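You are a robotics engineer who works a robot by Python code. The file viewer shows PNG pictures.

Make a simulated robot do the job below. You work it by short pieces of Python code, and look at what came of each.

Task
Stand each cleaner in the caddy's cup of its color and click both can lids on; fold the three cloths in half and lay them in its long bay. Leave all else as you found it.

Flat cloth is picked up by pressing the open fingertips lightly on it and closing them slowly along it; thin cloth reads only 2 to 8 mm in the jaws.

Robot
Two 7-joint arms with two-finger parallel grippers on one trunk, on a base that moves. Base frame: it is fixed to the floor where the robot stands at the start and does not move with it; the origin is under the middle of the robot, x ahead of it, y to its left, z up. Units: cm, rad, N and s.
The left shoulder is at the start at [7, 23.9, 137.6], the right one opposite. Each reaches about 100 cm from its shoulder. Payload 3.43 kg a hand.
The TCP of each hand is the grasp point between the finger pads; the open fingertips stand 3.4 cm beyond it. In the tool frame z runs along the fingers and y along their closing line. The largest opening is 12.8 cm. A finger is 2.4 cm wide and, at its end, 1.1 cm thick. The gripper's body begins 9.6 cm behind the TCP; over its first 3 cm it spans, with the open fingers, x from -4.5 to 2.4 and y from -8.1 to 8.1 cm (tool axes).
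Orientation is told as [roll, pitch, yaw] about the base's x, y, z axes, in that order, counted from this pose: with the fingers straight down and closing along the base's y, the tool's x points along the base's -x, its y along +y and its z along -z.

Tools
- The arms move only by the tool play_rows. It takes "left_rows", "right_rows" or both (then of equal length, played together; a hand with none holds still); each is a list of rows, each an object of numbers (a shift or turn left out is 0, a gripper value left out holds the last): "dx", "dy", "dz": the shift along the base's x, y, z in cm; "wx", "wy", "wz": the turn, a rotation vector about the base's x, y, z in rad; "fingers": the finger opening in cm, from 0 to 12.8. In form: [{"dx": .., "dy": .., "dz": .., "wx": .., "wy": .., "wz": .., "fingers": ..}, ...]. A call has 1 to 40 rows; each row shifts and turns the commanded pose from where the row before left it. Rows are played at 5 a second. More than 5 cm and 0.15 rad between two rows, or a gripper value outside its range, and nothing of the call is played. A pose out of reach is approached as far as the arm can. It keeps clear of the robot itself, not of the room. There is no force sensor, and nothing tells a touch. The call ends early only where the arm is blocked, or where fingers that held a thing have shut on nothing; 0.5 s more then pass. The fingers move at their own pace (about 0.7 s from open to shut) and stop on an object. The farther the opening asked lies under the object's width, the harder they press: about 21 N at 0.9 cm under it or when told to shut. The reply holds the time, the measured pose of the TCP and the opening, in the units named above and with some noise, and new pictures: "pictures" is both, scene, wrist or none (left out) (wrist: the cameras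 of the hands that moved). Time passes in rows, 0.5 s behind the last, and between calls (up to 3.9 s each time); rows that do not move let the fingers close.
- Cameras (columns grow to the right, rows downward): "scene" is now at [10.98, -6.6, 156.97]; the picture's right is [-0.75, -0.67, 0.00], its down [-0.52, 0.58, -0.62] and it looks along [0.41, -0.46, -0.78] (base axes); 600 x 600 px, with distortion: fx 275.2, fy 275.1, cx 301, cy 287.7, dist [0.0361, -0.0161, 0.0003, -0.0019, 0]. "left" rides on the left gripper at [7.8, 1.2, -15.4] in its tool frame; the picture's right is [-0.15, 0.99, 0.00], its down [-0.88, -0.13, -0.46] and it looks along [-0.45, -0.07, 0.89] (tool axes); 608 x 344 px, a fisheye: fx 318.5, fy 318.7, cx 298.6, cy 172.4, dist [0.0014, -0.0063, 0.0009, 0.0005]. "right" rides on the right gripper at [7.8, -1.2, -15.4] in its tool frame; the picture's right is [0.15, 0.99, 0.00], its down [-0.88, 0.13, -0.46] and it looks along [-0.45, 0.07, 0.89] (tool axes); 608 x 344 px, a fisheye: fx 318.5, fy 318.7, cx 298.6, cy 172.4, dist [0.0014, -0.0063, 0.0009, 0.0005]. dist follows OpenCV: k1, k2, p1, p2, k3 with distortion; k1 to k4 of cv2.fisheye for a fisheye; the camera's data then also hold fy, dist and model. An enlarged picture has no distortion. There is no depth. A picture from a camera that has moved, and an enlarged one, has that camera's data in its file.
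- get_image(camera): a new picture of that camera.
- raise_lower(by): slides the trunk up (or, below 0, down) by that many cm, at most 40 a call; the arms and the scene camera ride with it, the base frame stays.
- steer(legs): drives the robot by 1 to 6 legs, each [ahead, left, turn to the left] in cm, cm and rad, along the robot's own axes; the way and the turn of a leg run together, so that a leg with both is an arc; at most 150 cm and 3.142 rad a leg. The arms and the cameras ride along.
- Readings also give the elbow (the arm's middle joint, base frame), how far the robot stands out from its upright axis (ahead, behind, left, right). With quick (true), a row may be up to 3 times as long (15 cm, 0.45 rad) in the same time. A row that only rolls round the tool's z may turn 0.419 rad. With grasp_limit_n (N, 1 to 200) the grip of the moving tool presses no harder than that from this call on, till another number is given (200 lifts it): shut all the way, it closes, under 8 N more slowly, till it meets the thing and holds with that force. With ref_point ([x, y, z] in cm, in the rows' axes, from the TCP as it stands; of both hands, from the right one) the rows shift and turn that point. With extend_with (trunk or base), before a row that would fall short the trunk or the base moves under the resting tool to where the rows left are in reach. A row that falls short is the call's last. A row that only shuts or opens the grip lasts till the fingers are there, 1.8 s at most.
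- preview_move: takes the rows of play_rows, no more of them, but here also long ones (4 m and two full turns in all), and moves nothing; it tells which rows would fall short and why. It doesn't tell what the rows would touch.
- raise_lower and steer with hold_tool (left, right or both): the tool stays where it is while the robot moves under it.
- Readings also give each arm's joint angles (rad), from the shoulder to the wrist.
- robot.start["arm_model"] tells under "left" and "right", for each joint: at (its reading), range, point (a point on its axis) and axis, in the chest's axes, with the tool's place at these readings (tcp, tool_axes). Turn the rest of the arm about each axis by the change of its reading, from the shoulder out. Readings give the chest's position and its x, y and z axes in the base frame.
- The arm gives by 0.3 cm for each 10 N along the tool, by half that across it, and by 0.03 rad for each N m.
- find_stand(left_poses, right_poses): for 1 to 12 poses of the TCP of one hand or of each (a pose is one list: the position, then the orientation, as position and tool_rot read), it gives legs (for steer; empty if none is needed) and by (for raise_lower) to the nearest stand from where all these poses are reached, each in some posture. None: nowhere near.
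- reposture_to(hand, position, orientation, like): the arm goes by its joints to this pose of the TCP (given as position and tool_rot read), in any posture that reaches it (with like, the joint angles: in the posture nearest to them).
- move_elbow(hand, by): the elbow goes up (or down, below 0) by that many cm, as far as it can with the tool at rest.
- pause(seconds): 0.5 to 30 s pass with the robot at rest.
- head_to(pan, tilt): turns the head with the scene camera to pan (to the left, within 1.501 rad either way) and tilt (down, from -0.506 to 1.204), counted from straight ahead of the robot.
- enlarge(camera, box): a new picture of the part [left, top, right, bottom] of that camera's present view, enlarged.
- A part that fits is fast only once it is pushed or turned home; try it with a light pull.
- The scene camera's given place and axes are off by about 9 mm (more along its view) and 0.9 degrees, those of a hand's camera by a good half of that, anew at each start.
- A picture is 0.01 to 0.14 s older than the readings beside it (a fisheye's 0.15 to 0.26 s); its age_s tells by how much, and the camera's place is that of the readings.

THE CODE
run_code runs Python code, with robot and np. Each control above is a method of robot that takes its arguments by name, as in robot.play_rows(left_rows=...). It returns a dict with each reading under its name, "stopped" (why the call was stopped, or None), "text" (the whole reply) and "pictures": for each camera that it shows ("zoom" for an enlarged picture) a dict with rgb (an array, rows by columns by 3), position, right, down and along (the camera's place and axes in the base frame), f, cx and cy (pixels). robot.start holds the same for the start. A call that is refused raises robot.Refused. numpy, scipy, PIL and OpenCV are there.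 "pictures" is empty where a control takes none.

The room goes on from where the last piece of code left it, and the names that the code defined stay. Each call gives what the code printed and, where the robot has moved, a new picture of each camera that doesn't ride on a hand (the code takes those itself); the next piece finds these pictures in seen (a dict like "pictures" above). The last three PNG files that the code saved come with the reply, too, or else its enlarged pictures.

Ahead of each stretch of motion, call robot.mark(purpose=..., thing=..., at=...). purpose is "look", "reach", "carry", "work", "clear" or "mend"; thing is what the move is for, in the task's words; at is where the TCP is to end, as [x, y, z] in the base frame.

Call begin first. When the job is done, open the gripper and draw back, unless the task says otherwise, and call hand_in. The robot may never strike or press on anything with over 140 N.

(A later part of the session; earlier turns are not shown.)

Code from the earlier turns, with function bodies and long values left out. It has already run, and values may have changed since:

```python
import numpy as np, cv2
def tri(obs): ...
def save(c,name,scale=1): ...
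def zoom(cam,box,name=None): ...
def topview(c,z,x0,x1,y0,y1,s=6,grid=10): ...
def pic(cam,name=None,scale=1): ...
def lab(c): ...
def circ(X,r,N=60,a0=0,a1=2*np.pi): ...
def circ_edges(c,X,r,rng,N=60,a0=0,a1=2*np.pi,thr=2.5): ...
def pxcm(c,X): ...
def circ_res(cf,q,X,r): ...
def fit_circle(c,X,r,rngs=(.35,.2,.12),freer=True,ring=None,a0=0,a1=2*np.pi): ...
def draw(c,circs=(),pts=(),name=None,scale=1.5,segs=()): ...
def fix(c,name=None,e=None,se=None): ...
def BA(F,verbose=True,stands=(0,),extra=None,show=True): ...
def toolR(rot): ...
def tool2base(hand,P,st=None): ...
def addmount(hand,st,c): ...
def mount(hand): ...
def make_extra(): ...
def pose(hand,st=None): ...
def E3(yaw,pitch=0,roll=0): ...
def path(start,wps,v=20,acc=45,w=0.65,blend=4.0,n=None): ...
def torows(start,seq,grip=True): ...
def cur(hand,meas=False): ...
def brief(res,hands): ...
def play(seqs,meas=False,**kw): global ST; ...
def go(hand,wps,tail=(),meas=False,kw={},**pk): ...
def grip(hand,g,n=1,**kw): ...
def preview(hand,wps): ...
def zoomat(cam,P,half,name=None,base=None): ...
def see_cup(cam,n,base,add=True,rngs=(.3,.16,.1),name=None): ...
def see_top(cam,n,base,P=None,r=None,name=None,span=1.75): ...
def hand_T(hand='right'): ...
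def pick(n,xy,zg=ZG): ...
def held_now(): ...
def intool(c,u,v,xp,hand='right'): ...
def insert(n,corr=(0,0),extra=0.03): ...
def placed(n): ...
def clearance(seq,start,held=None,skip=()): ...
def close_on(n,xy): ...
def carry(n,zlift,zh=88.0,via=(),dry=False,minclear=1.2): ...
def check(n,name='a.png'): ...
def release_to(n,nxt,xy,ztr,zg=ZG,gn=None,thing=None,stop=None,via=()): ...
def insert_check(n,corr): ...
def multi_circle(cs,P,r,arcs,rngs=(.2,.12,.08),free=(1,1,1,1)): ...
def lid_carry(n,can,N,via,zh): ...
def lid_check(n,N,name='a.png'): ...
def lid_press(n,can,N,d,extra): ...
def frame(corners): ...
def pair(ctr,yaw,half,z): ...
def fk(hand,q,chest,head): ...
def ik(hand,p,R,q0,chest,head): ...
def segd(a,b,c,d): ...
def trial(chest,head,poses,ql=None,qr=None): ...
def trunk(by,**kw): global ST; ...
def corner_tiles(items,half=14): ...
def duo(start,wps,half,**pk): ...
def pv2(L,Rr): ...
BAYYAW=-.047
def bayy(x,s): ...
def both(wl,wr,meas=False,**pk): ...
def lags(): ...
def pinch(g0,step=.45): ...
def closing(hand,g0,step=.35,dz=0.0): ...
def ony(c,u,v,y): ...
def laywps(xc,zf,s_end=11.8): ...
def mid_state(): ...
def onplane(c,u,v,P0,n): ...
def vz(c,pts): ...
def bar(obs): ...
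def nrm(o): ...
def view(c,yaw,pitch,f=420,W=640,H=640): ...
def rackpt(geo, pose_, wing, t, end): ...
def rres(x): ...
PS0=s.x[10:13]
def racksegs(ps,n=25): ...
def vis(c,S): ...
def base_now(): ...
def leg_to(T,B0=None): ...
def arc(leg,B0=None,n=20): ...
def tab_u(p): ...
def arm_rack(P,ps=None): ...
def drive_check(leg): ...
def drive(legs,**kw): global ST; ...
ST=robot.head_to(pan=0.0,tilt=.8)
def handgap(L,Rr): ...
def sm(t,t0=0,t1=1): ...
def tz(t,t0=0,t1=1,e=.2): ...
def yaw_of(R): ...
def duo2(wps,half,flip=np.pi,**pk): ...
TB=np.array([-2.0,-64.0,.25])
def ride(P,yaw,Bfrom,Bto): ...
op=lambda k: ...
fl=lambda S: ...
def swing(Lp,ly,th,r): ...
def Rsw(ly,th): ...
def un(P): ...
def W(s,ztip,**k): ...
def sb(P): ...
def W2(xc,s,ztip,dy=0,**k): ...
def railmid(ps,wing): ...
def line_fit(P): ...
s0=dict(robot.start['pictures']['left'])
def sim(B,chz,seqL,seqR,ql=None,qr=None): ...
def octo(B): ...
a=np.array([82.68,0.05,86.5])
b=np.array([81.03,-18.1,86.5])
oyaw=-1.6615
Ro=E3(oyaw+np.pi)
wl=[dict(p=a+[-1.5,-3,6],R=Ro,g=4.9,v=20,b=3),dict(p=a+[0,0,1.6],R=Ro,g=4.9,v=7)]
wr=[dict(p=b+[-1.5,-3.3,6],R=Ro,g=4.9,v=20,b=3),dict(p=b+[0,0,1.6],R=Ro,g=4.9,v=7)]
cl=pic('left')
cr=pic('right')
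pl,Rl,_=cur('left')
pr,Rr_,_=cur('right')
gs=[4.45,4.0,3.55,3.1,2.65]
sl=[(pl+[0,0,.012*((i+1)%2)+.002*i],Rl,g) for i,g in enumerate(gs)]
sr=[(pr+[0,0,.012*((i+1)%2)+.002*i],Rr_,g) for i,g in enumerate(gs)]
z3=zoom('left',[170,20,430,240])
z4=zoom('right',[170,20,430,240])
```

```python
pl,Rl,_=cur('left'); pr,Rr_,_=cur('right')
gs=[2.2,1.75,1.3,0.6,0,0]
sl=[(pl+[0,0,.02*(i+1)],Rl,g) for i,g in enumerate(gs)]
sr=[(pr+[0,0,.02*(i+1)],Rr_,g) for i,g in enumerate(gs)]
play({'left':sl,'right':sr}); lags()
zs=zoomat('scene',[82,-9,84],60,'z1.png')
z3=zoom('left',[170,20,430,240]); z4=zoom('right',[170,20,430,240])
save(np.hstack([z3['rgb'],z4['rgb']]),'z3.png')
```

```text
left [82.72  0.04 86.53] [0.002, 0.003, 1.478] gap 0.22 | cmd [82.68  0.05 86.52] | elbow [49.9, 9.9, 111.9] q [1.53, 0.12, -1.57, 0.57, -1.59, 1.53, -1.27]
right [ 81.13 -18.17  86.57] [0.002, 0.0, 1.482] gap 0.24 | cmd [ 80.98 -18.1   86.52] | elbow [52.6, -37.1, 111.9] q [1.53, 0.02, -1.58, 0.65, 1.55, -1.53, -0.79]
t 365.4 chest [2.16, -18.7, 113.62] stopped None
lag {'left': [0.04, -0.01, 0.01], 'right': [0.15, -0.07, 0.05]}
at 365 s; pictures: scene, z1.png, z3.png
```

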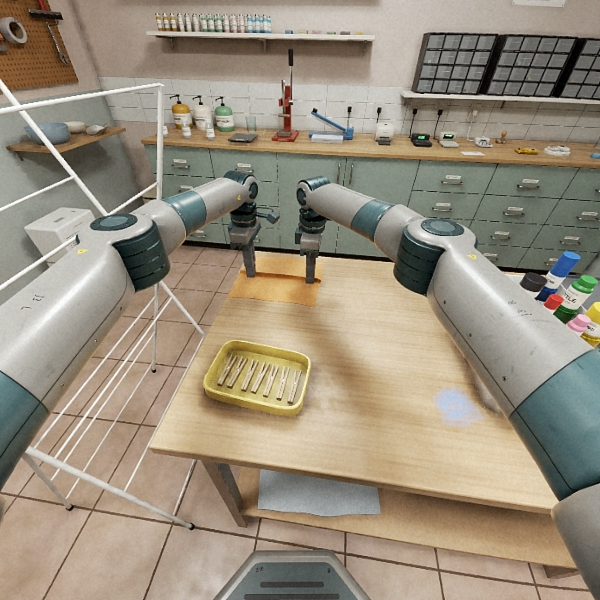

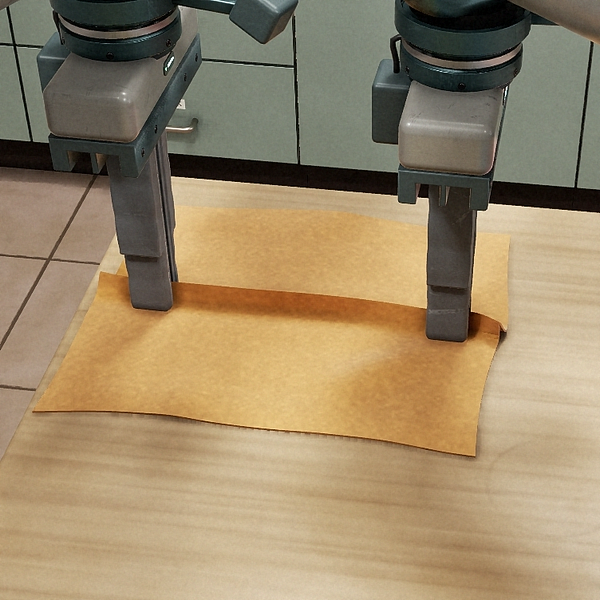

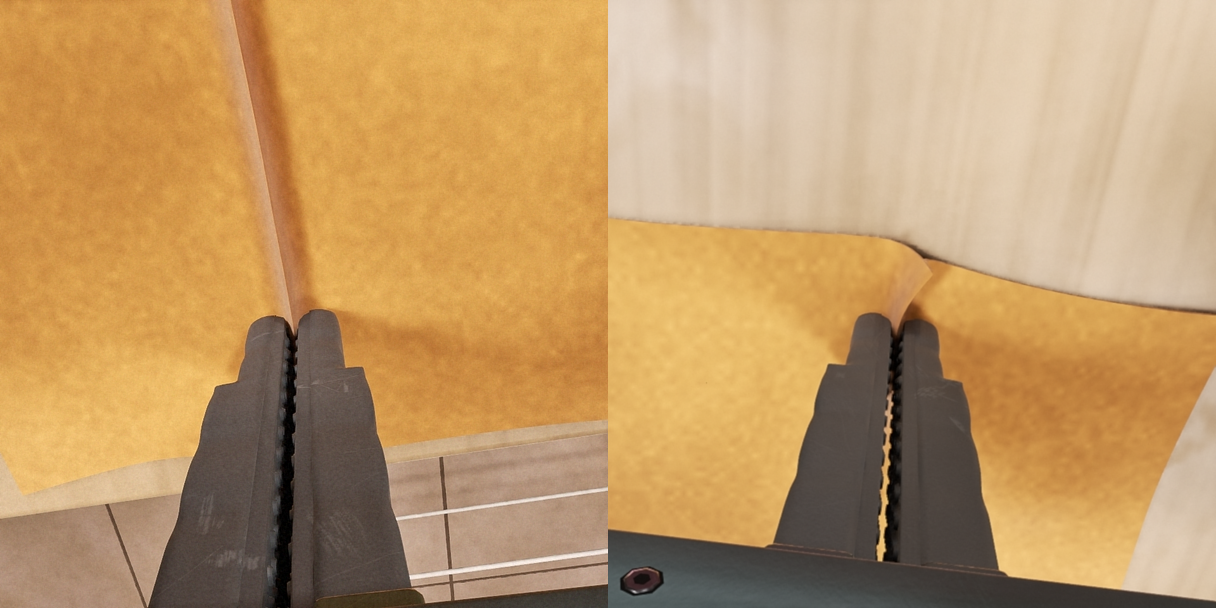

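```python
m=mid_state(); HALF=np.linalg.norm(cur('left')[0]-cur('right')[0])/2; print(m[0],yaw_of(m[1]),HALF)
ch=np.array(ST['chest position']); hd=base_now()[2]
def simseq(L,Rr,ch,hd):
    ql=np.array(ST['left_joint angles']); qr=np.array(ST['right_joint angles']); out=[]
    for (pl,Rl,_),(pr,Rr__,_) in zip(L,Rr):
        ql,Pl,el=ik('left',pl,Rl,ql,ch,hd); qr,Pr,er=ik('right',pr,Rr__,qr,ch,hd); out.append((round(float(max(el,er)),2),arm_rack(Pl),Pl[3].round(0),Pr[3].round(0),ql,qr))
    return out
for end,ye in (([77.5,-12.5,102.5],-1.5),([76,-14,102.5],-1.3),([75,-16,102.5],-1.1)):
    wps=[dict(p=m[0]+[-.8,-.5,7],R=m[1],g=0,v=8,b=3),dict(p=end,R=E3(ye),g=0,v=11)]
    L,Rr=duo2(wps,HALF); o=simseq(L,Rr,ch,hd)
    print(end,ye,'err',max(x[0] for x in o),'rack',min(x[1] for x in o),o[-1][2:4],o[-1][4].round(2),o[-1][5].round(2))
    P_,y_=ride(end,ye,base_now(),np.array(TB)); print('   at TB',P_.round(1),round(y_,2),'right end',(P_[:2]+12.6*np.array([np.cos(y_),np.sin(y_)])).round(1))
```

```text
[81.83 -9.03 86.52] -1.6641877691586773 9.114720237067072
[77.5, -12.5, 102.5] -1.5 err 0.0 rack 3.7 (array([ 49.,  15., 120.]), array([ 53., -43., 121.])) [ 1.72  0.22 -1.51  0.95 -1.5   1.74 -0.83] [ 1.72  0.16 -1.51  0.89  1.64 -1.73 -0.85]
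   at TB [ 71.1 -42.9 102.5] -1.31 right end [ 74.4 -55.1]
[76, -14, 102.5] -1.3 err 0.0 rack 2.5 (array([ 48.,  17., 120.]), array([ 53., -44., 121.])) [ 1.72  0.27 -1.5   1.13 -1.48  1.73 -0.49] [ 1.72  0.18 -1.51  0.89  1.64 -1.73 -1.06]
   at TB [ 69.9 -44.7 102.5] -1.11 right end [ 75.5 -56. ]
[75, -16, 102.5] -1.1 err 0.0 rack 2.3 (array([ 48.,  17., 120.]), array([ 53., -44., 120.])) [ 1.73  0.27 -1.5   1.25 -1.46  1.73 -0.17] [ 1.72  0.19 -1.51  0.87  1.63 -1.73 -1.3 ]
   at TB [ 69.3 -46.8 102.5] -0.91 right end [ 77.  -56.8]
at 365 s; pictures: none, as the robot has not moved
```

```python
end=[80.9,-10.2,99.0]
wps=[dict(p=m[0]+[-.2,-.2,6],R=m[1],g=0,v=7,b=2),dict(p=end,R=E3(-1.65),g=0,v=8)]
L,Rr=duo2(wps,HALF); o=simseq(L,Rr,ch,hd)
print('err',max(x[0] for x in o),'rack',min(x[1] for x in o),o[-1][2:4],o[-1][4].round(2),o[-1][5].round(2)); t_=pv2(L,Rr); print(t_)
if min(x[1] for x in o)>6 and 'every row' in t_:
    robot.mark(purpose='work',thing='orange cloth',at=[float(x) for x in Rr[-1][0]])
    play({'left':L,'right':Rr}); lags()
    zs=zoomat('scene',[81,-10,91],60,'z1.png')
    z3=zoom('left',[170,20,430,240]); z4=zoom('right',[170,20,430,240])
    save(np.hstack([z3['rgb'],z4['rgb']]),'z3.png')
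    leg=leg_to(list(TB)); print(leg); drive_check(leg)
    print('umax',max(tab_u(p) for B in arc(leg) for p in octo(B)))
```

```text
err 0.0 rack 8.5 (array([ 50.,  10., 119.]), array([ 53., -39., 119.])) [ 1.68  0.11 -1.54  0.59 -1.55  1.69 -1.22] [ 1.68  0.06 -1.53  0.71  1.61 -1.68 -0.78]
every row is in reach
left [81.69 -1.15 98.92] [0.002, 0.003, 1.487] gap 0.22 | cmd [81.62 -1.11 99.  ] | elbow [49.5, 10.4, 118.8] q [1.69, 0.13, -1.53, 0.64, -1.54, 1.69, -1.21]
right [ 80.37 -19.38  98.95] [0.002, 0.0, 1.491] gap 0.24 | cmd [ 80.18 -19.29  99.  ] | elbow [52.5, -39.1, 118.9] q [1.69, 0.06, -1.53, 0.72, 1.61, -1.69, -0.77]
t 367.9 chest [2.23, -18.7, 113.64] stopped None
lag {'left': [0.07, -0.04, -0.08], 'right': [0.19, -0.09, -0.05]}
[-10.582911408101607, -43.65006566251013, 0.19126766552253766]
end [ -2.   -64.     0.25] base to shelf 34.3 arms to rack [ 8.1 30.2]
umax 1.9436250330389182
at 369 s; pictures: scene, z1.png, z3.png
```

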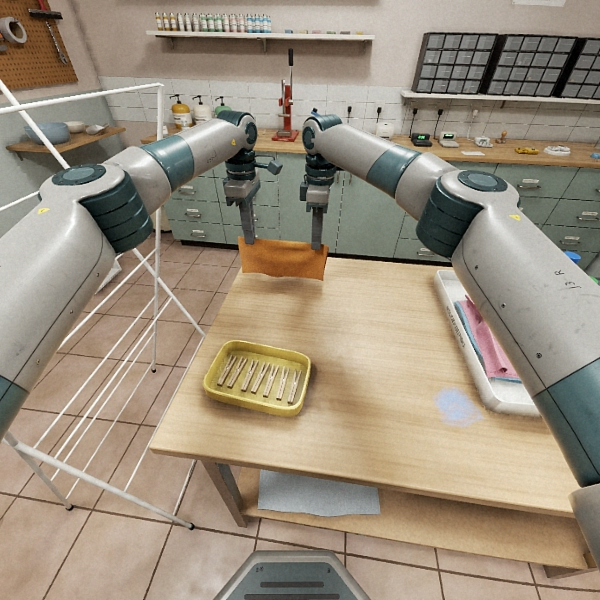

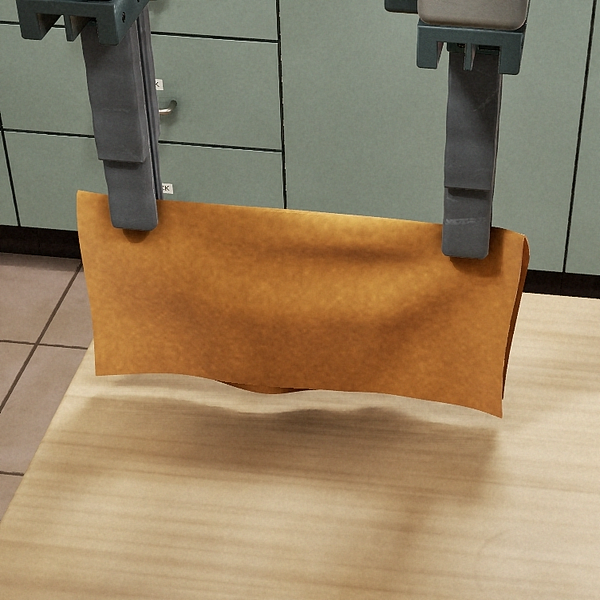

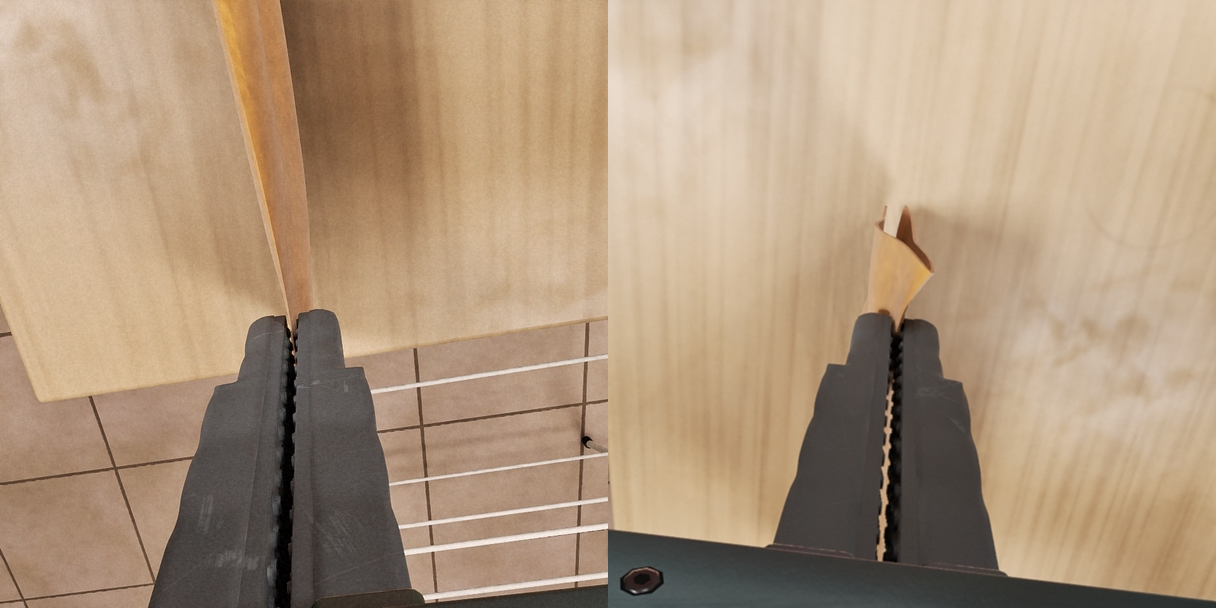

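```python
C=fix(zs); m=mid_state(); nrm=m[1].apply([0,1,0])
print([np.round(onplane(C,u,v,m[0],nrm),1).tolist() for u,v in ((95,375),(502,417),(78,191),(526,234),(270,393))])
Pe,ye=ride(cur('right')[0],0,base_now(),np.array(TB))
robot.mark(purpose='carry',thing='orange cloth',at=[float(x) for x in Pe])
drive([[float(x) for x in leg]])
m=mid_state(); print(m[0],yaw_of(m[1]))
cs=pic('scene'); zs=zoomat('scene',[62,-62,86],70,'z1.png',base=cs)
t1=topview(cs,87.2,40,88,-78,-48,s=14,grid=5)
for s in (0,15.8): cv2.line(t1,(int((-48-bayy(44,s))*14),int((88-44)*14)),(int((-48-bayy(83,s))*14),int((88-83)*14)),(255,0,0),1)
save(t1,'top.png')
```

```text
[[81.8, 1.4, 84.4], [79.8, -23.5, 84.7], [81.8, 1.1, 97.2], [79.8, -23.7, 97.4], [81.0, -9.5, 84.6]]
left [ 73.08 -30.71  98.98] [0.004, -0.002, 1.686] gap 0.22 | cmd [ 73.08 -30.71  98.98] | elbow [39.4, -25.6, 118.8] q [1.69, 0.13, -1.53, 0.63, -1.55, 1.7, -1.2]
right [ 75.25 -48.84  98.98] [0.002, 0.0, 1.682] gap 0.24 | cmd [ 75.25 -48.84  98.98] | elbow [51.7, -73.5, 118.9] q [1.69, 0.06, -1.53, 0.72, 1.61, -1.69, -0.77]
t 372.2 chest [-1.58, -63.09, 113.64] stopped None
[-2.07, -63.2, 0.252] [ -2.07 -63.2    0.25] u -30.575951
[ 74.16 -39.78  98.98] -1.4516719074662938
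at 373 s; pictures: scene, z1.png, top.png
```

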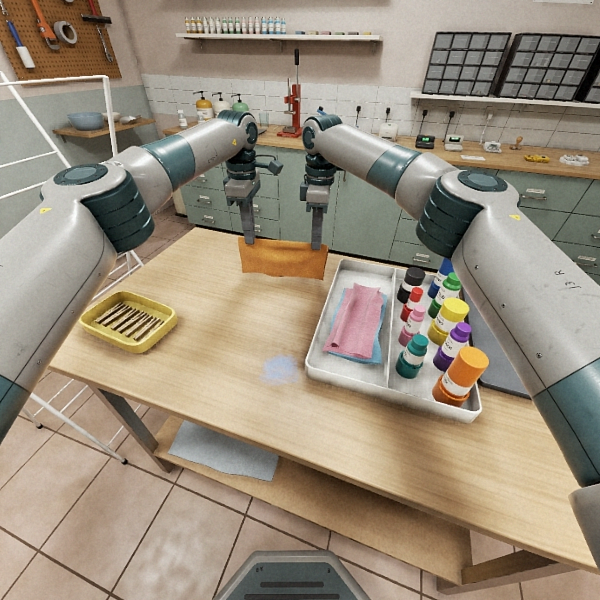

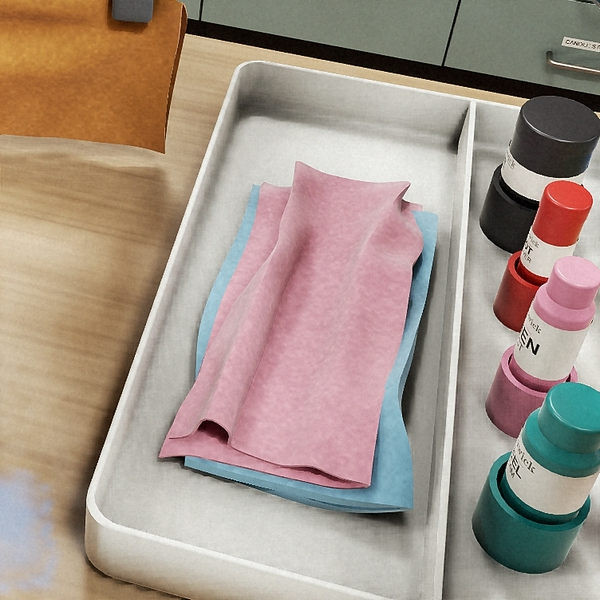

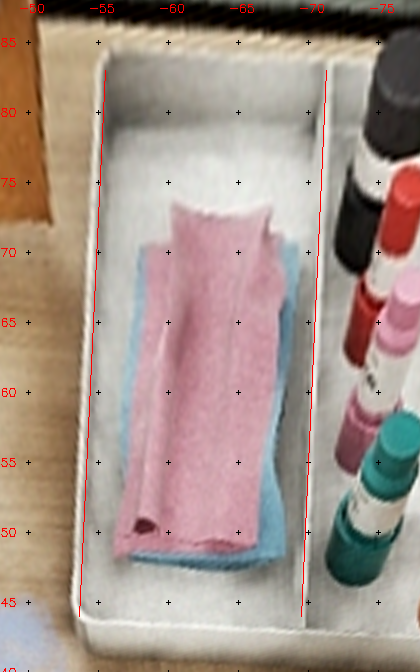

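```python
XC=62.4
wps=[W2(XC+.3,-5.2,95.9,v=13,b=2.5),W2(XC,3.5,95.0,v=8,b=2),W2(XC,9.0,93.2,v=5.5)]
L,Rr=duo2(wps,HALF); print(len(L),pv2(L,Rr),'gap',handgap(L,Rr))
ch=np.array(ST['chest position']); hd=base_now()[2]; o=simseq(L,Rr,ch,hd); print('rack',min(x[1] for x in o),o[-1][2:4],o[-1][4].round(2),o[-1][5].round(2))
print('right end y',min((p+R.apply([-3.5,0,0]))[1]-bayy((p+R.apply([-3.5,0,0]))[0],0) for p,R,g in Rr[:12]))
print('clear',clearance(L,cur('left')),clearance(Rr,cur('right')))
```

```text
23 every row is in reach gap 2.1
rack 33.6 (array([ 41., -32., 119.]), array([ 53., -92., 117.])) [ 1.69 -0.03 -1.55  1.52 -1.45  1.59  1.25] [ 1.64  0.51 -1.51  1.33  1.61 -1.67 -2.01]
right end y 1.7971907213747755
clear [(8.42, 'teal'), (9.99, 'cup_teal'), (10.0, 'pink'), (11.28, 'cup_pink')] [(8.32, 'black'), (9.38, 'red'), (9.89, 'cup_black'), (10.76, 'cup_red')]
at 373 s; pictures: scene
```

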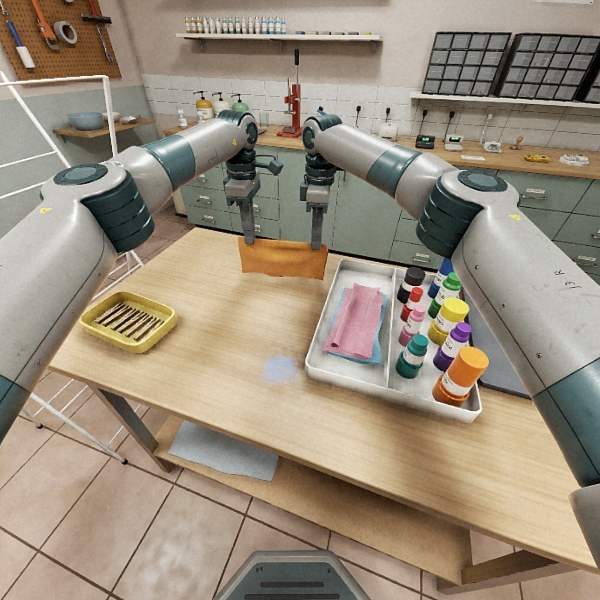

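```python
robot.mark(purpose='carry',thing='orange cloth',at=[71.5,float(bayy(71.5,12.5)),90.7])
play({'left':L,'right':Rr})
zs=zoomat('scene',[55,-60,87],55,'z1.png')
z3=zoomat('left',[55,-59,87],110); z4=zoomat('right',[73,-61,87],100)
save(np.hstack([z3['rgb'],z4['rgb']]),'z3.png')
```

```text
left [ 53.26 -63.1   96.61] [-0.003, 0.0, 3.091] gap 0.22 | cmd [ 53.3  -63.15  96.6 ] | elbow [40.8, -31.6, 118.9] q [1.69, -0.02, -1.54, 1.54, -1.46, 1.61, 1.26]
right [ 71.54 -63.97  96.65] [0.0, 0.0, 3.093] gap 0.22 | cmd [ 71.5  -64.01  96.6 ] | elbow [52.7, -92.2, 116.8] q [1.65, 0.5, -1.51, 1.34, 1.61, -1.68, -2.0]
t 378.4 chest [-1.61, -63.22, 113.62] stopped None
at 378 s; pictures: scene, z1.png, z3.png
```

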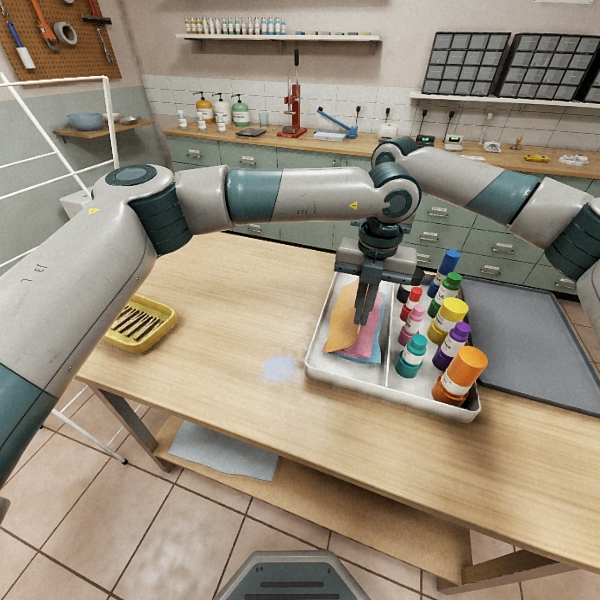

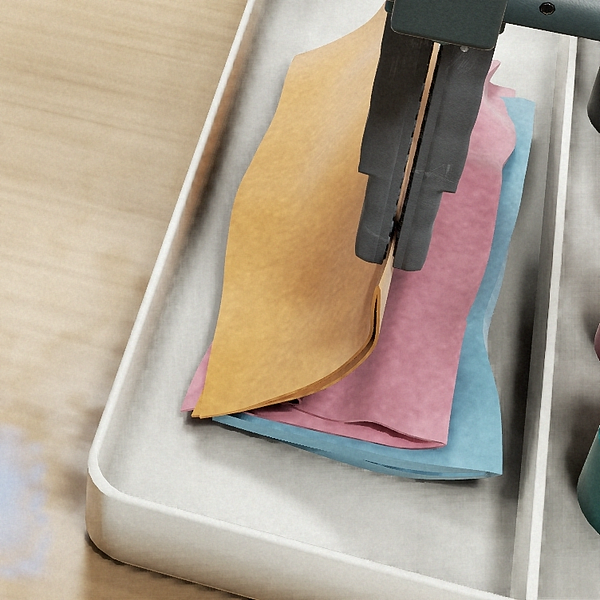

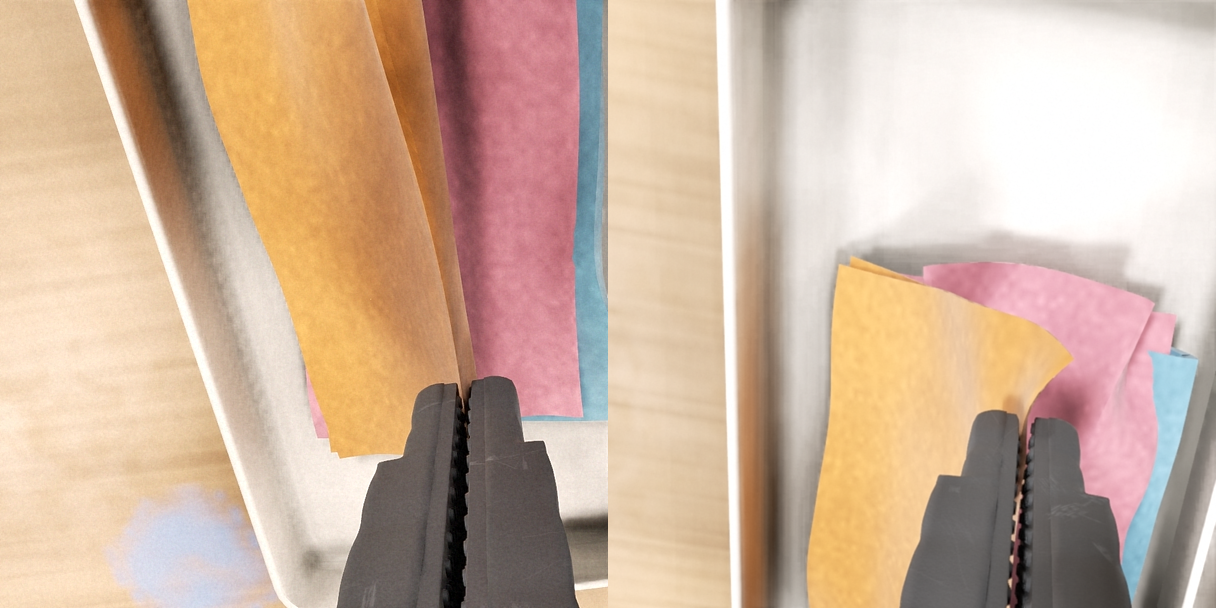

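```python
C=fix(zs); A=fix(z3); B=fix(z4)
print('near',sb(tri([(C,192,416),(A,329,451)])[0]),'far',sb(tri([(C,294,55),(B,231,265)])[0]))
wps=[W2(XC,11.2,90.6,v=5.5,b=1.5),W2(XC,12.45,87.4,v=3.5)]
L,Rr=duo2(wps,HALF); print('clear',clearance(L,cur('left')),clearance(Rr,cur('right')))
play({'left':L,'right':Rr}); lags()
zs=zoomat('scene',[53,-62,87],45,'z1.png')
z3=zoomat('left',[55,-63,87],130); z4=zoomat('right',[73,-64,87],120)
save(np.hstack([z3['rgb'],z4['rgb']]),'z3.png')
```

```text
near x 49.7 s 2.57 z 84.70 far x 74.4 s 2.31 z 84.38
clear [(4.5, 'teal'), (4.52, 'cup_teal'), (6.33, 'pink'), (6.47, 'cup_pink')] [(4.5, 'cup_black'), (4.52, 'black'), (5.68, 'cup_red'), (5.7, 'red')]
left [ 53.26 -66.53  90.88] [-0.003, 0.0, 3.093] gap 0.22 | cmd [ 53.3 -66.6  90.8] | elbow [41.4, -34.7, 115.5] q [1.62, -0.09, -1.6, 1.49, -1.53, 1.55, 1.28]
right [ 71.5 -67.5  90.8] [0.0, 0.0, 3.093] gap 0.22 | cmd [ 71.5  -67.46  90.8 ] | elbow [52.1, -95.5, 113.4] q [1.56, 0.58, -1.52, 1.41, 1.55, -1.61, -2.01]
t 380.7 chest [-1.61, -63.28, 113.62] stopped None
lag {'left': [-0.04, 0.07, 0.08], 'right': [-0.0, -0.04, -0.0]}
at 381 s; pictures: scene, z1.png, z3.png
```

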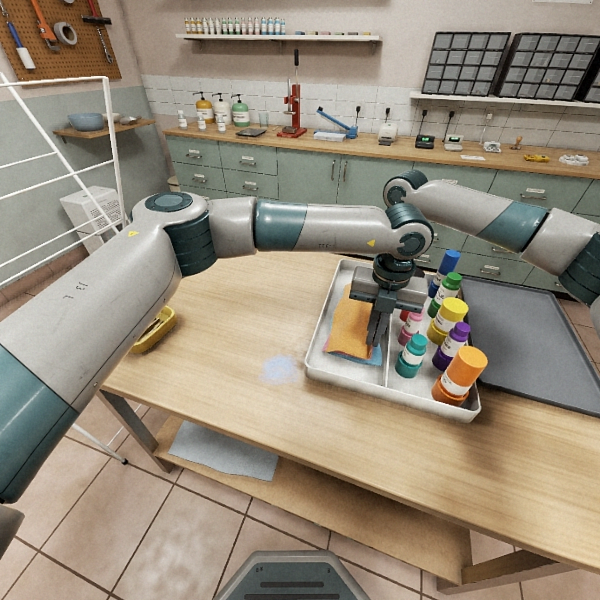

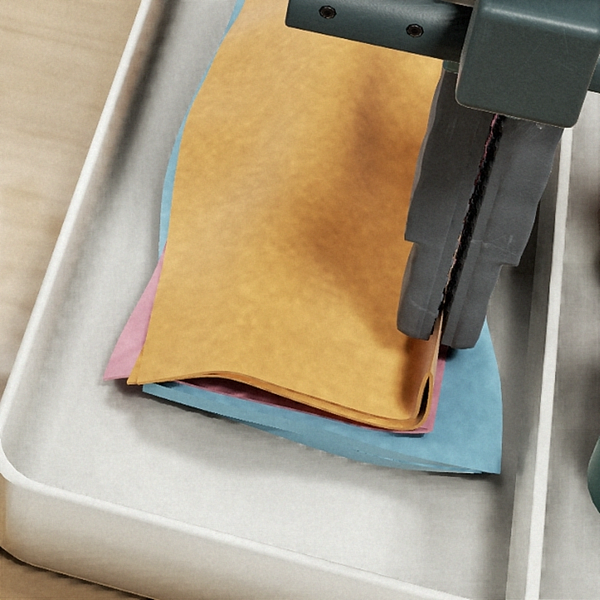

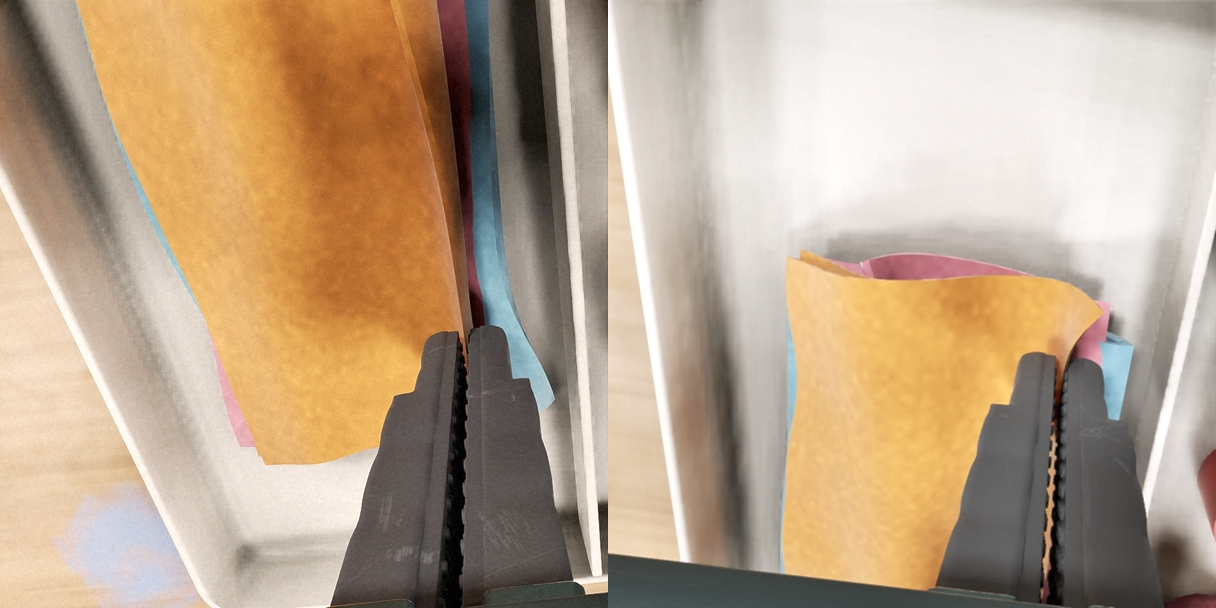

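```python
def Wg(s,zt,g,**k): d=W2(XC,s,zt,**k); d['g']=g; return d
m=mid_state(); F_=E3(np.pi)
seq=[(np.array(W2(XC,s,zt)['p']),E3(BAYYAW),g) for s,zt,g in ((12.6,87.4,1.3),(12.9,87.42,2.0),(13.3,87.7,2.0),(13.7,88.4,2.0),(13.8,89.6,2.0))]
seq+=path(seq[-1],[Wg(13.0,94,2.0,v=10,b=2),Wg(9.0,104,2.0,v=14)])
L=[(p-R.apply([HALF,0,0]),R*F_,g) for p,R,g in seq]; Rr=[(p+R.apply([HALF,0,0]),R*F_,g) for p,R,g in seq]
print('clear',clearance(L,cur('left')),clearance(Rr,cur('right')),pv2(L,Rr))
robot.mark(purpose='clear',thing='orange cloth',at=[float(x) for x in Rr[-1][0]])
play({'left':L,'right':Rr})
zs=zoomat('scene',[60,-62,87],60,'z1.png')
z3=zoomat('left',[55,-63,87],90); z4=zoomat('right',[73,-64,87],90)
save(np.hstack([z3['rgb'],z4['rgb']]),'z3.png')
```

```text
clear [(2.21, 'teal'), (2.62, 'cup_teal'), (4.81, 'pink'), (4.89, 'cup_pink')] [(2.49, 'black'), (2.74, 'cup_black'), (3.76, 'red'), (3.92, 'cup_red')] every row is in reach
left [ 53.28 -63.11 107.41] [-0.003, 0.0, 3.091] gap 2.03 | cmd [ 53.3  -63.15 107.4 ] | elbow [39.6, -32.6, 125.3] q [1.84, -0.03, -1.44, 1.44, -1.32, 1.73, 1.21]
right [ 71.56 -63.99 107.45] [0.0, -0.002, 3.093] gap 2.03 | cmd [ 71.5  -64.01 107.4 ] | elbow [52.1, -90.7, 122.7] q [1.79, 0.46, -1.47, 1.24, 1.7, -1.82, -2.04]
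t 383.7 chest [-1.62, -63.22, 113.55] stopped None
at 384 s; pictures: scene, z1.png, z3.png
```

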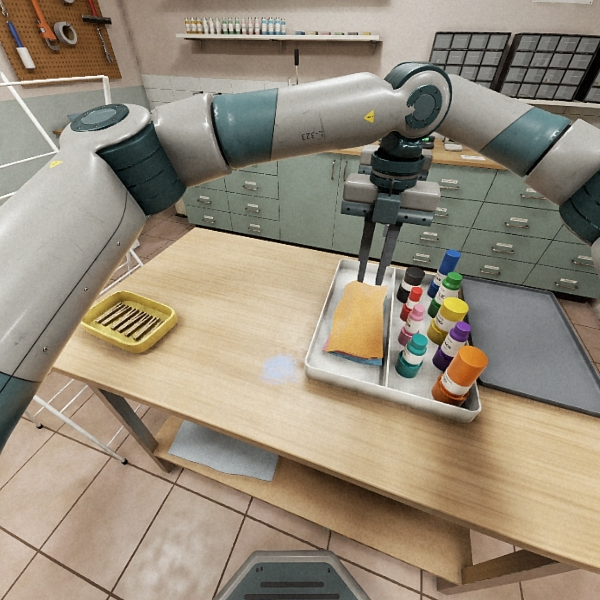

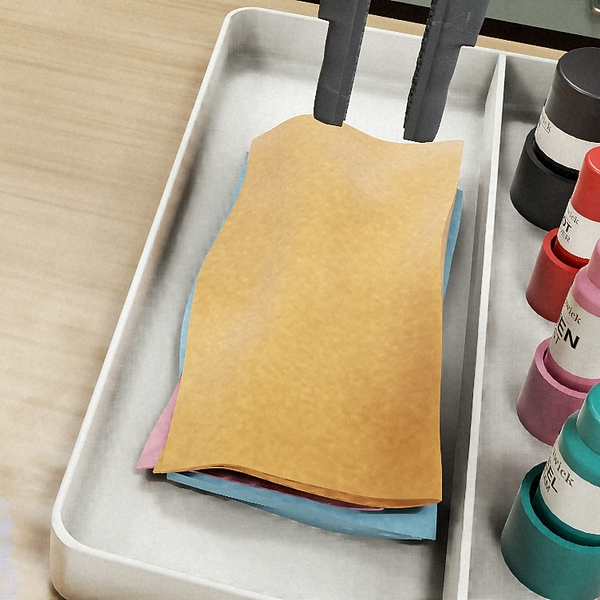

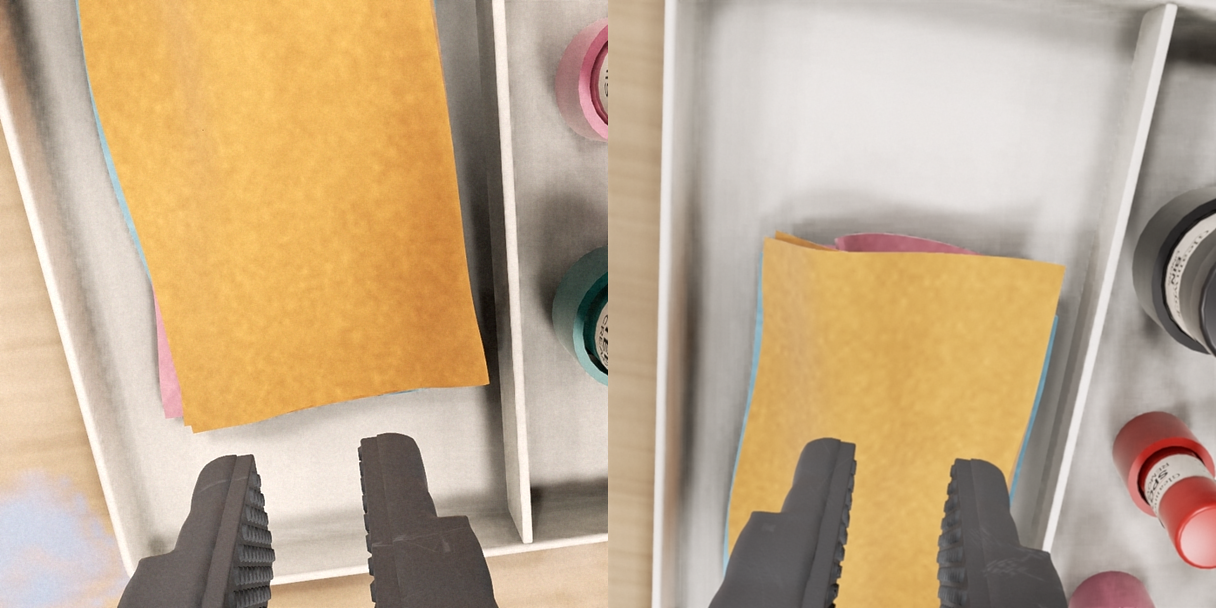

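```python
C=fix(zs); A=fix(z3); B=fix(z4)
for n_,o_ in (('near edge',[(C,153,473),(A,183,425)]),('near fold',[(C,442,501),(A,489,384)]),('far edge',[(C,252,140),(B,157,238)]),('far fold',[(C,464,141),(B,457,266)])):
    r=tri(o_); print(n_,sb(r[0]),r[1])
z5=zoomat('right',[74.5,-62,86],36,'z2.png'); z6=zoomat('scene',[50,-62,86],36,'z1.png')
```

```text
near edge x 49.8 s 2.75 z 84.77 [0.02, 0.02]
near fold x 49.8 s 14.94 z 87.07 [0.01, 0.01]
far edge x 74.4 s 2.94 z 84.78 [0.0, 0.0]
far fold x 74.8 s 14.37 z 86.92 [0.03, 0.03]
at 384 s; pictures: z2.png, z1.png
```

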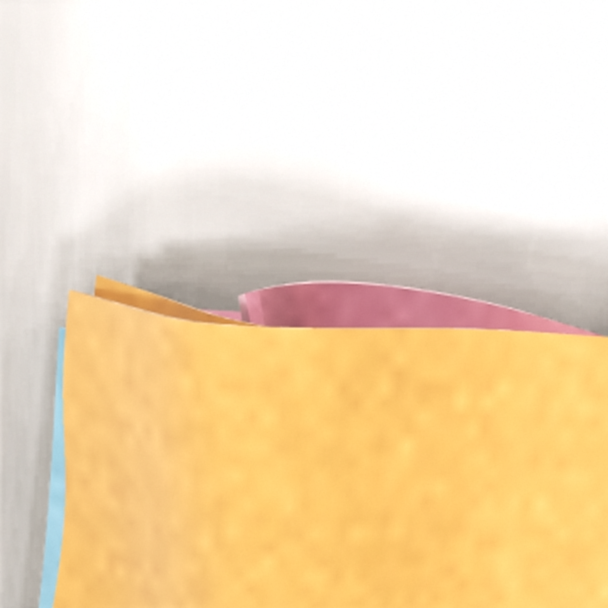

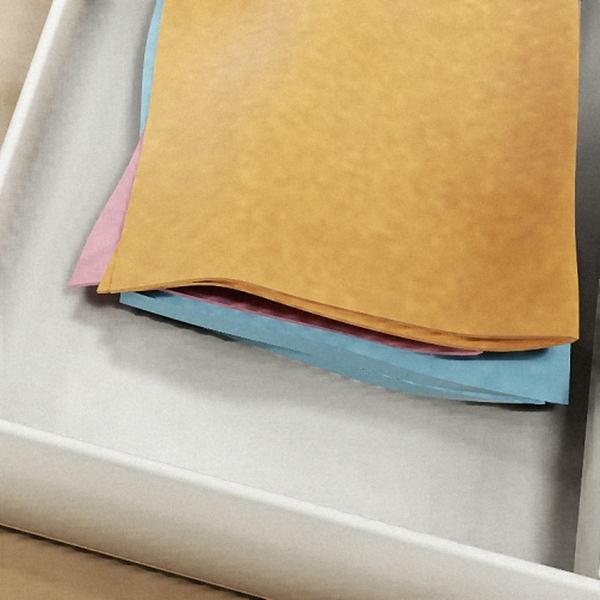

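```python
wl=[dict(p=[42,-38,110],R=E3(2.9),g=10,v=18)]; wr=[dict(p=[52,-84,114],R=E3(2.9),g=10,v=18)]
sl=path(cur('left'),wl); sr=path(cur('right'),wr); n=max(len(sl),len(sr)); sl=path(cur('left'),wl,n=n); sr=path(cur('right'),wr,n=n)
o=simseq(sl,sr,np.array(ST['chest position']),base_now()[2]); t_=pv2(sl,sr)
print(t_,'gap',handgap(sl,sr),'rack',min(x[1] for x in o),o[-1][2:4],'clear',clearance(sr,cur('right')))
```

```text
every row is in reach gap 1.9 rack 25.9 (array([ 28.,  -9., 124.]), array([  41., -113.,  124.])) clear [(12.08, 'pink'), (12.61, 'purple'), (12.65, 'red'), (12.76, 'green')]
at 384 s; pictures: scene
```

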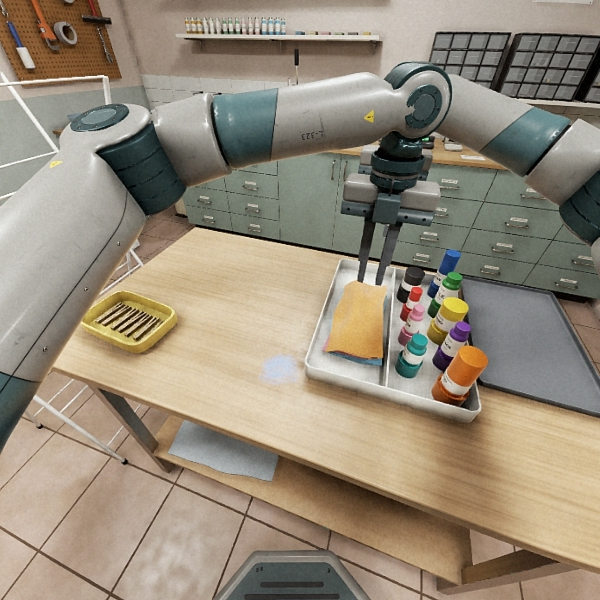

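```python
wl=[dict(p=[44,-40,110],R=E3(2.9),g=10,v=18)]; wr=[dict(p=[65,-68,114],R=E3(3.0),g=10,v=18)]
sl=path(cur('left'),wl); sr=path(cur('right'),wr); n=max(len(sl),len(sr)); sl=path(cur('left'),wl,n=n); sr=path(cur('right'),wr,n=n)
o=simseq(sl,sr,np.array(ST['chest position']),base_now()[2]); t_=pv2(sl,sr); hg=handgap(sl,sr)
print(t_,'gap',hg,'rack',min(x[1] for x in o),o[-1][2:4])
if 'every row' in t_ and hg>1.5:
    robot.mark(purpose='clear',thing='orange cloth',at=[65,-68,114])
    play({'left':sl,'right':sr})
    cs=pic('scene'); z1=zoomat('scene',[62,-76,90],95,'z1.png',base=cs)
    cr=pic('right'); z2=zoomat('right',[62,-75,88],130,'z2.png',base=cr)
    draw(cs,segs=racksegs(PS0),name='scene.png',scale=1.5)
```

```text
every row is in reach gap 2.6 rack 27.3 (array([ 30., -11., 124.]), array([ 50., -96., 126.]))
left [ 43.95 -39.98 110.02] [0.002, 0.0, 2.899] gap 10.0 | cmd [ 44. -40. 110.] | elbow [28.7, -10.5, 126.7] q [1.91, 0.55, -1.43, 1.94, -1.19, 1.75, 0.96]
right [ 65.01 -67.93 114.06] [-0.003, -0.002, 3.002] gap 10.02 | cmd [ 65. -68. 114.] | elbow [48.8, -96.7, 129.1] q [2.0, 0.59, -1.61, 1.47, 1.91, -1.8, -1.84]
t 386.7 chest [-1.69, -63.14, 113.6] stopped None
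at 387 s; pictures: scene, z1.png, z2.png, scene.png
```

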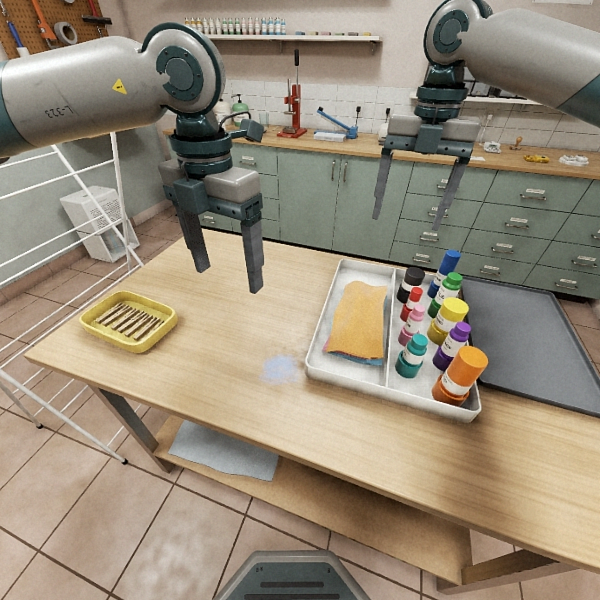

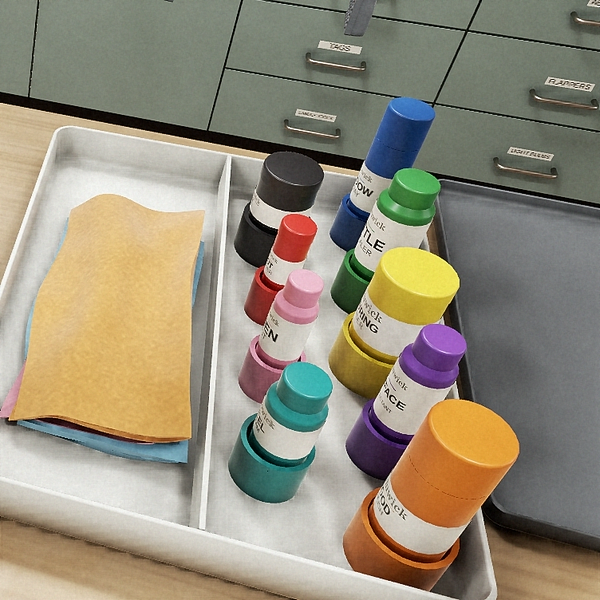

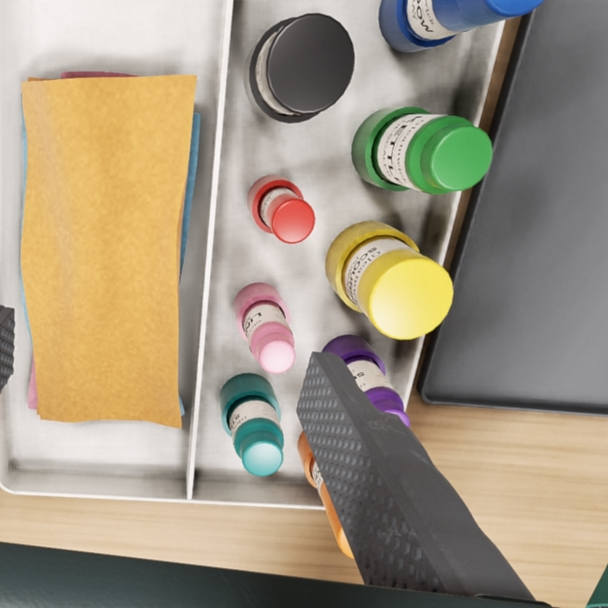

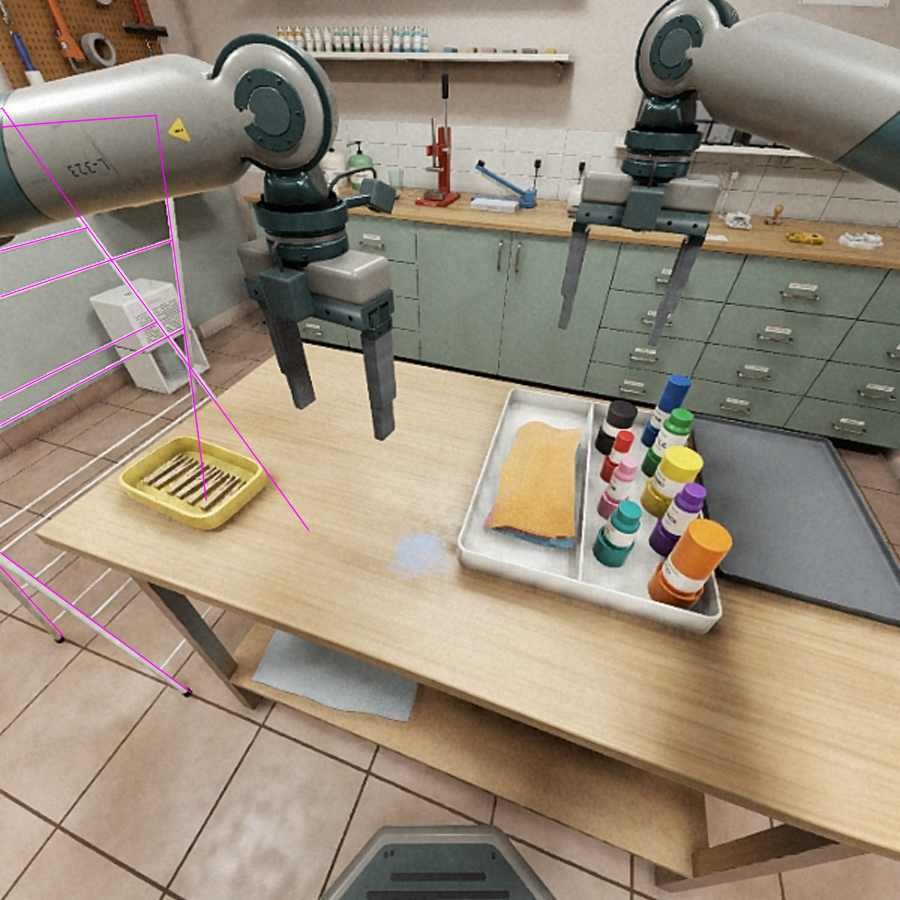

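```python
za=zoom('scene',[425,240,485,300]); zb=zoom('scene',[425,335,500,410])
save(np.hstack([za['rgb'],zb['rgb']]),'z1.png')
s2=dict(robot.start['pictures']['scene']); s2['cam']='scene'
t_now=topview(cs,86,25,105,-130,15,s=6,grid=10)
save(np.vstack([topview(s2,86,25,105,-130,15,s=6,grid=10),t_now]),'top.png')
save(np.hstack([topview(s0,87,32,66,-22,10,s=14,grid=5),topview(cs,87,32,66,-22,10,s=14,grid=5)]),'z2.png')
```

```text
at 387 s; pictures: z1.png, top.png, z2.png
```

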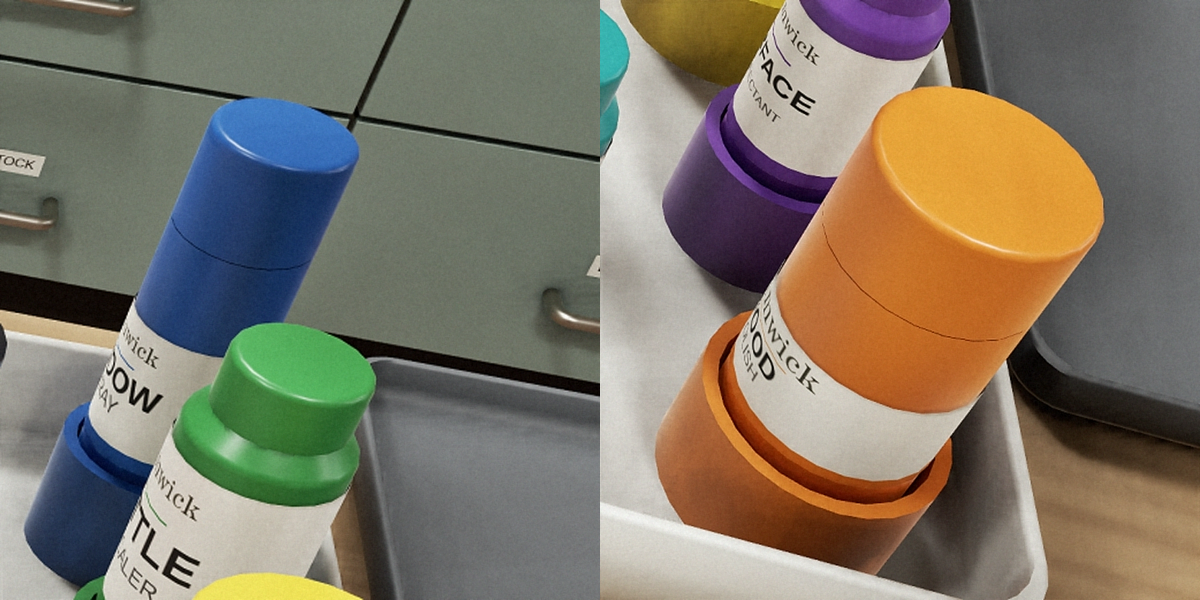

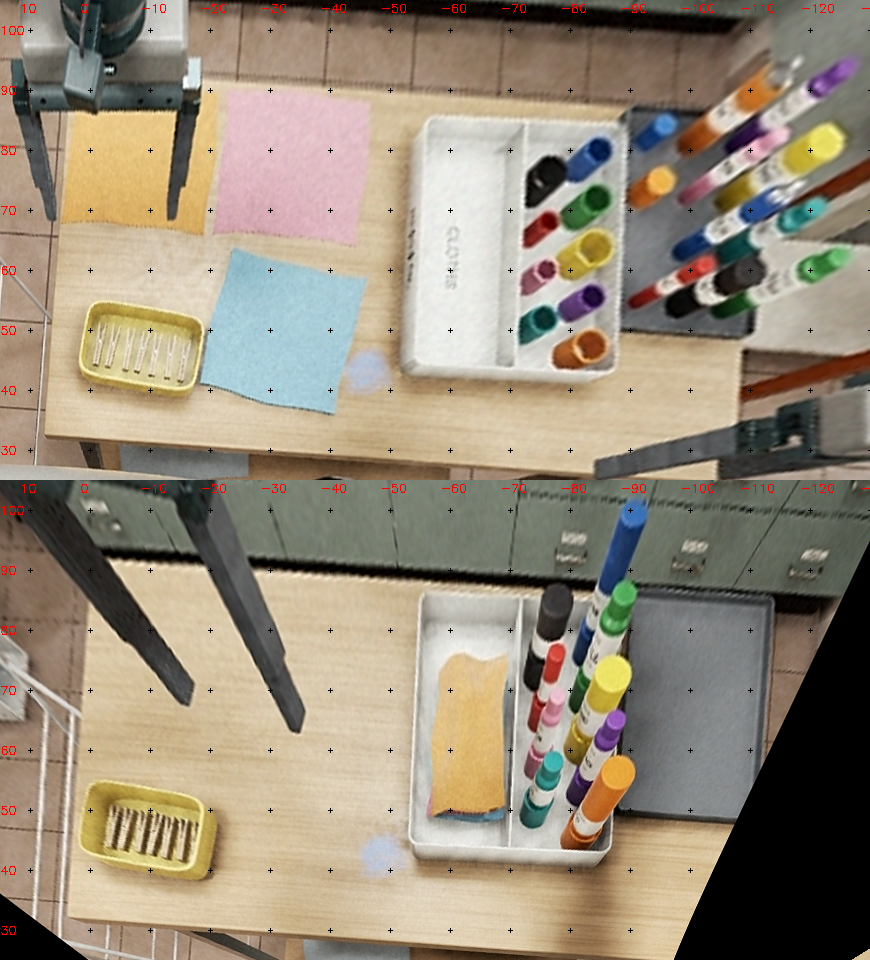

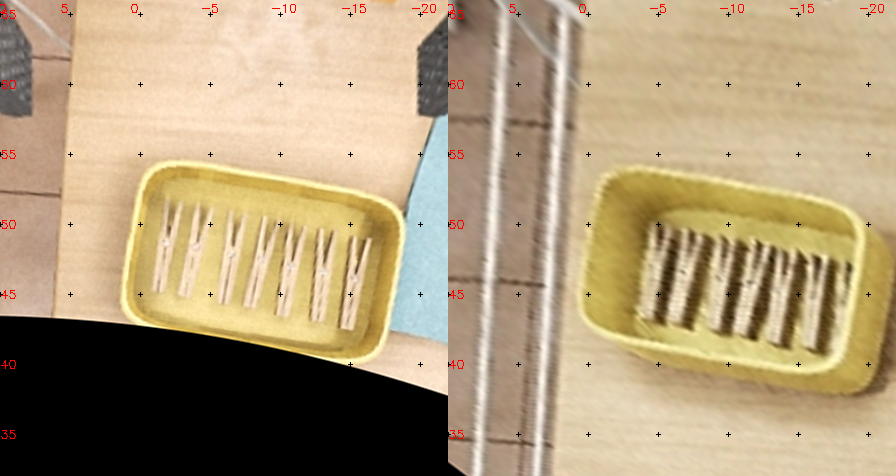

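Request:
hand_in()

```text
Handed in.
```

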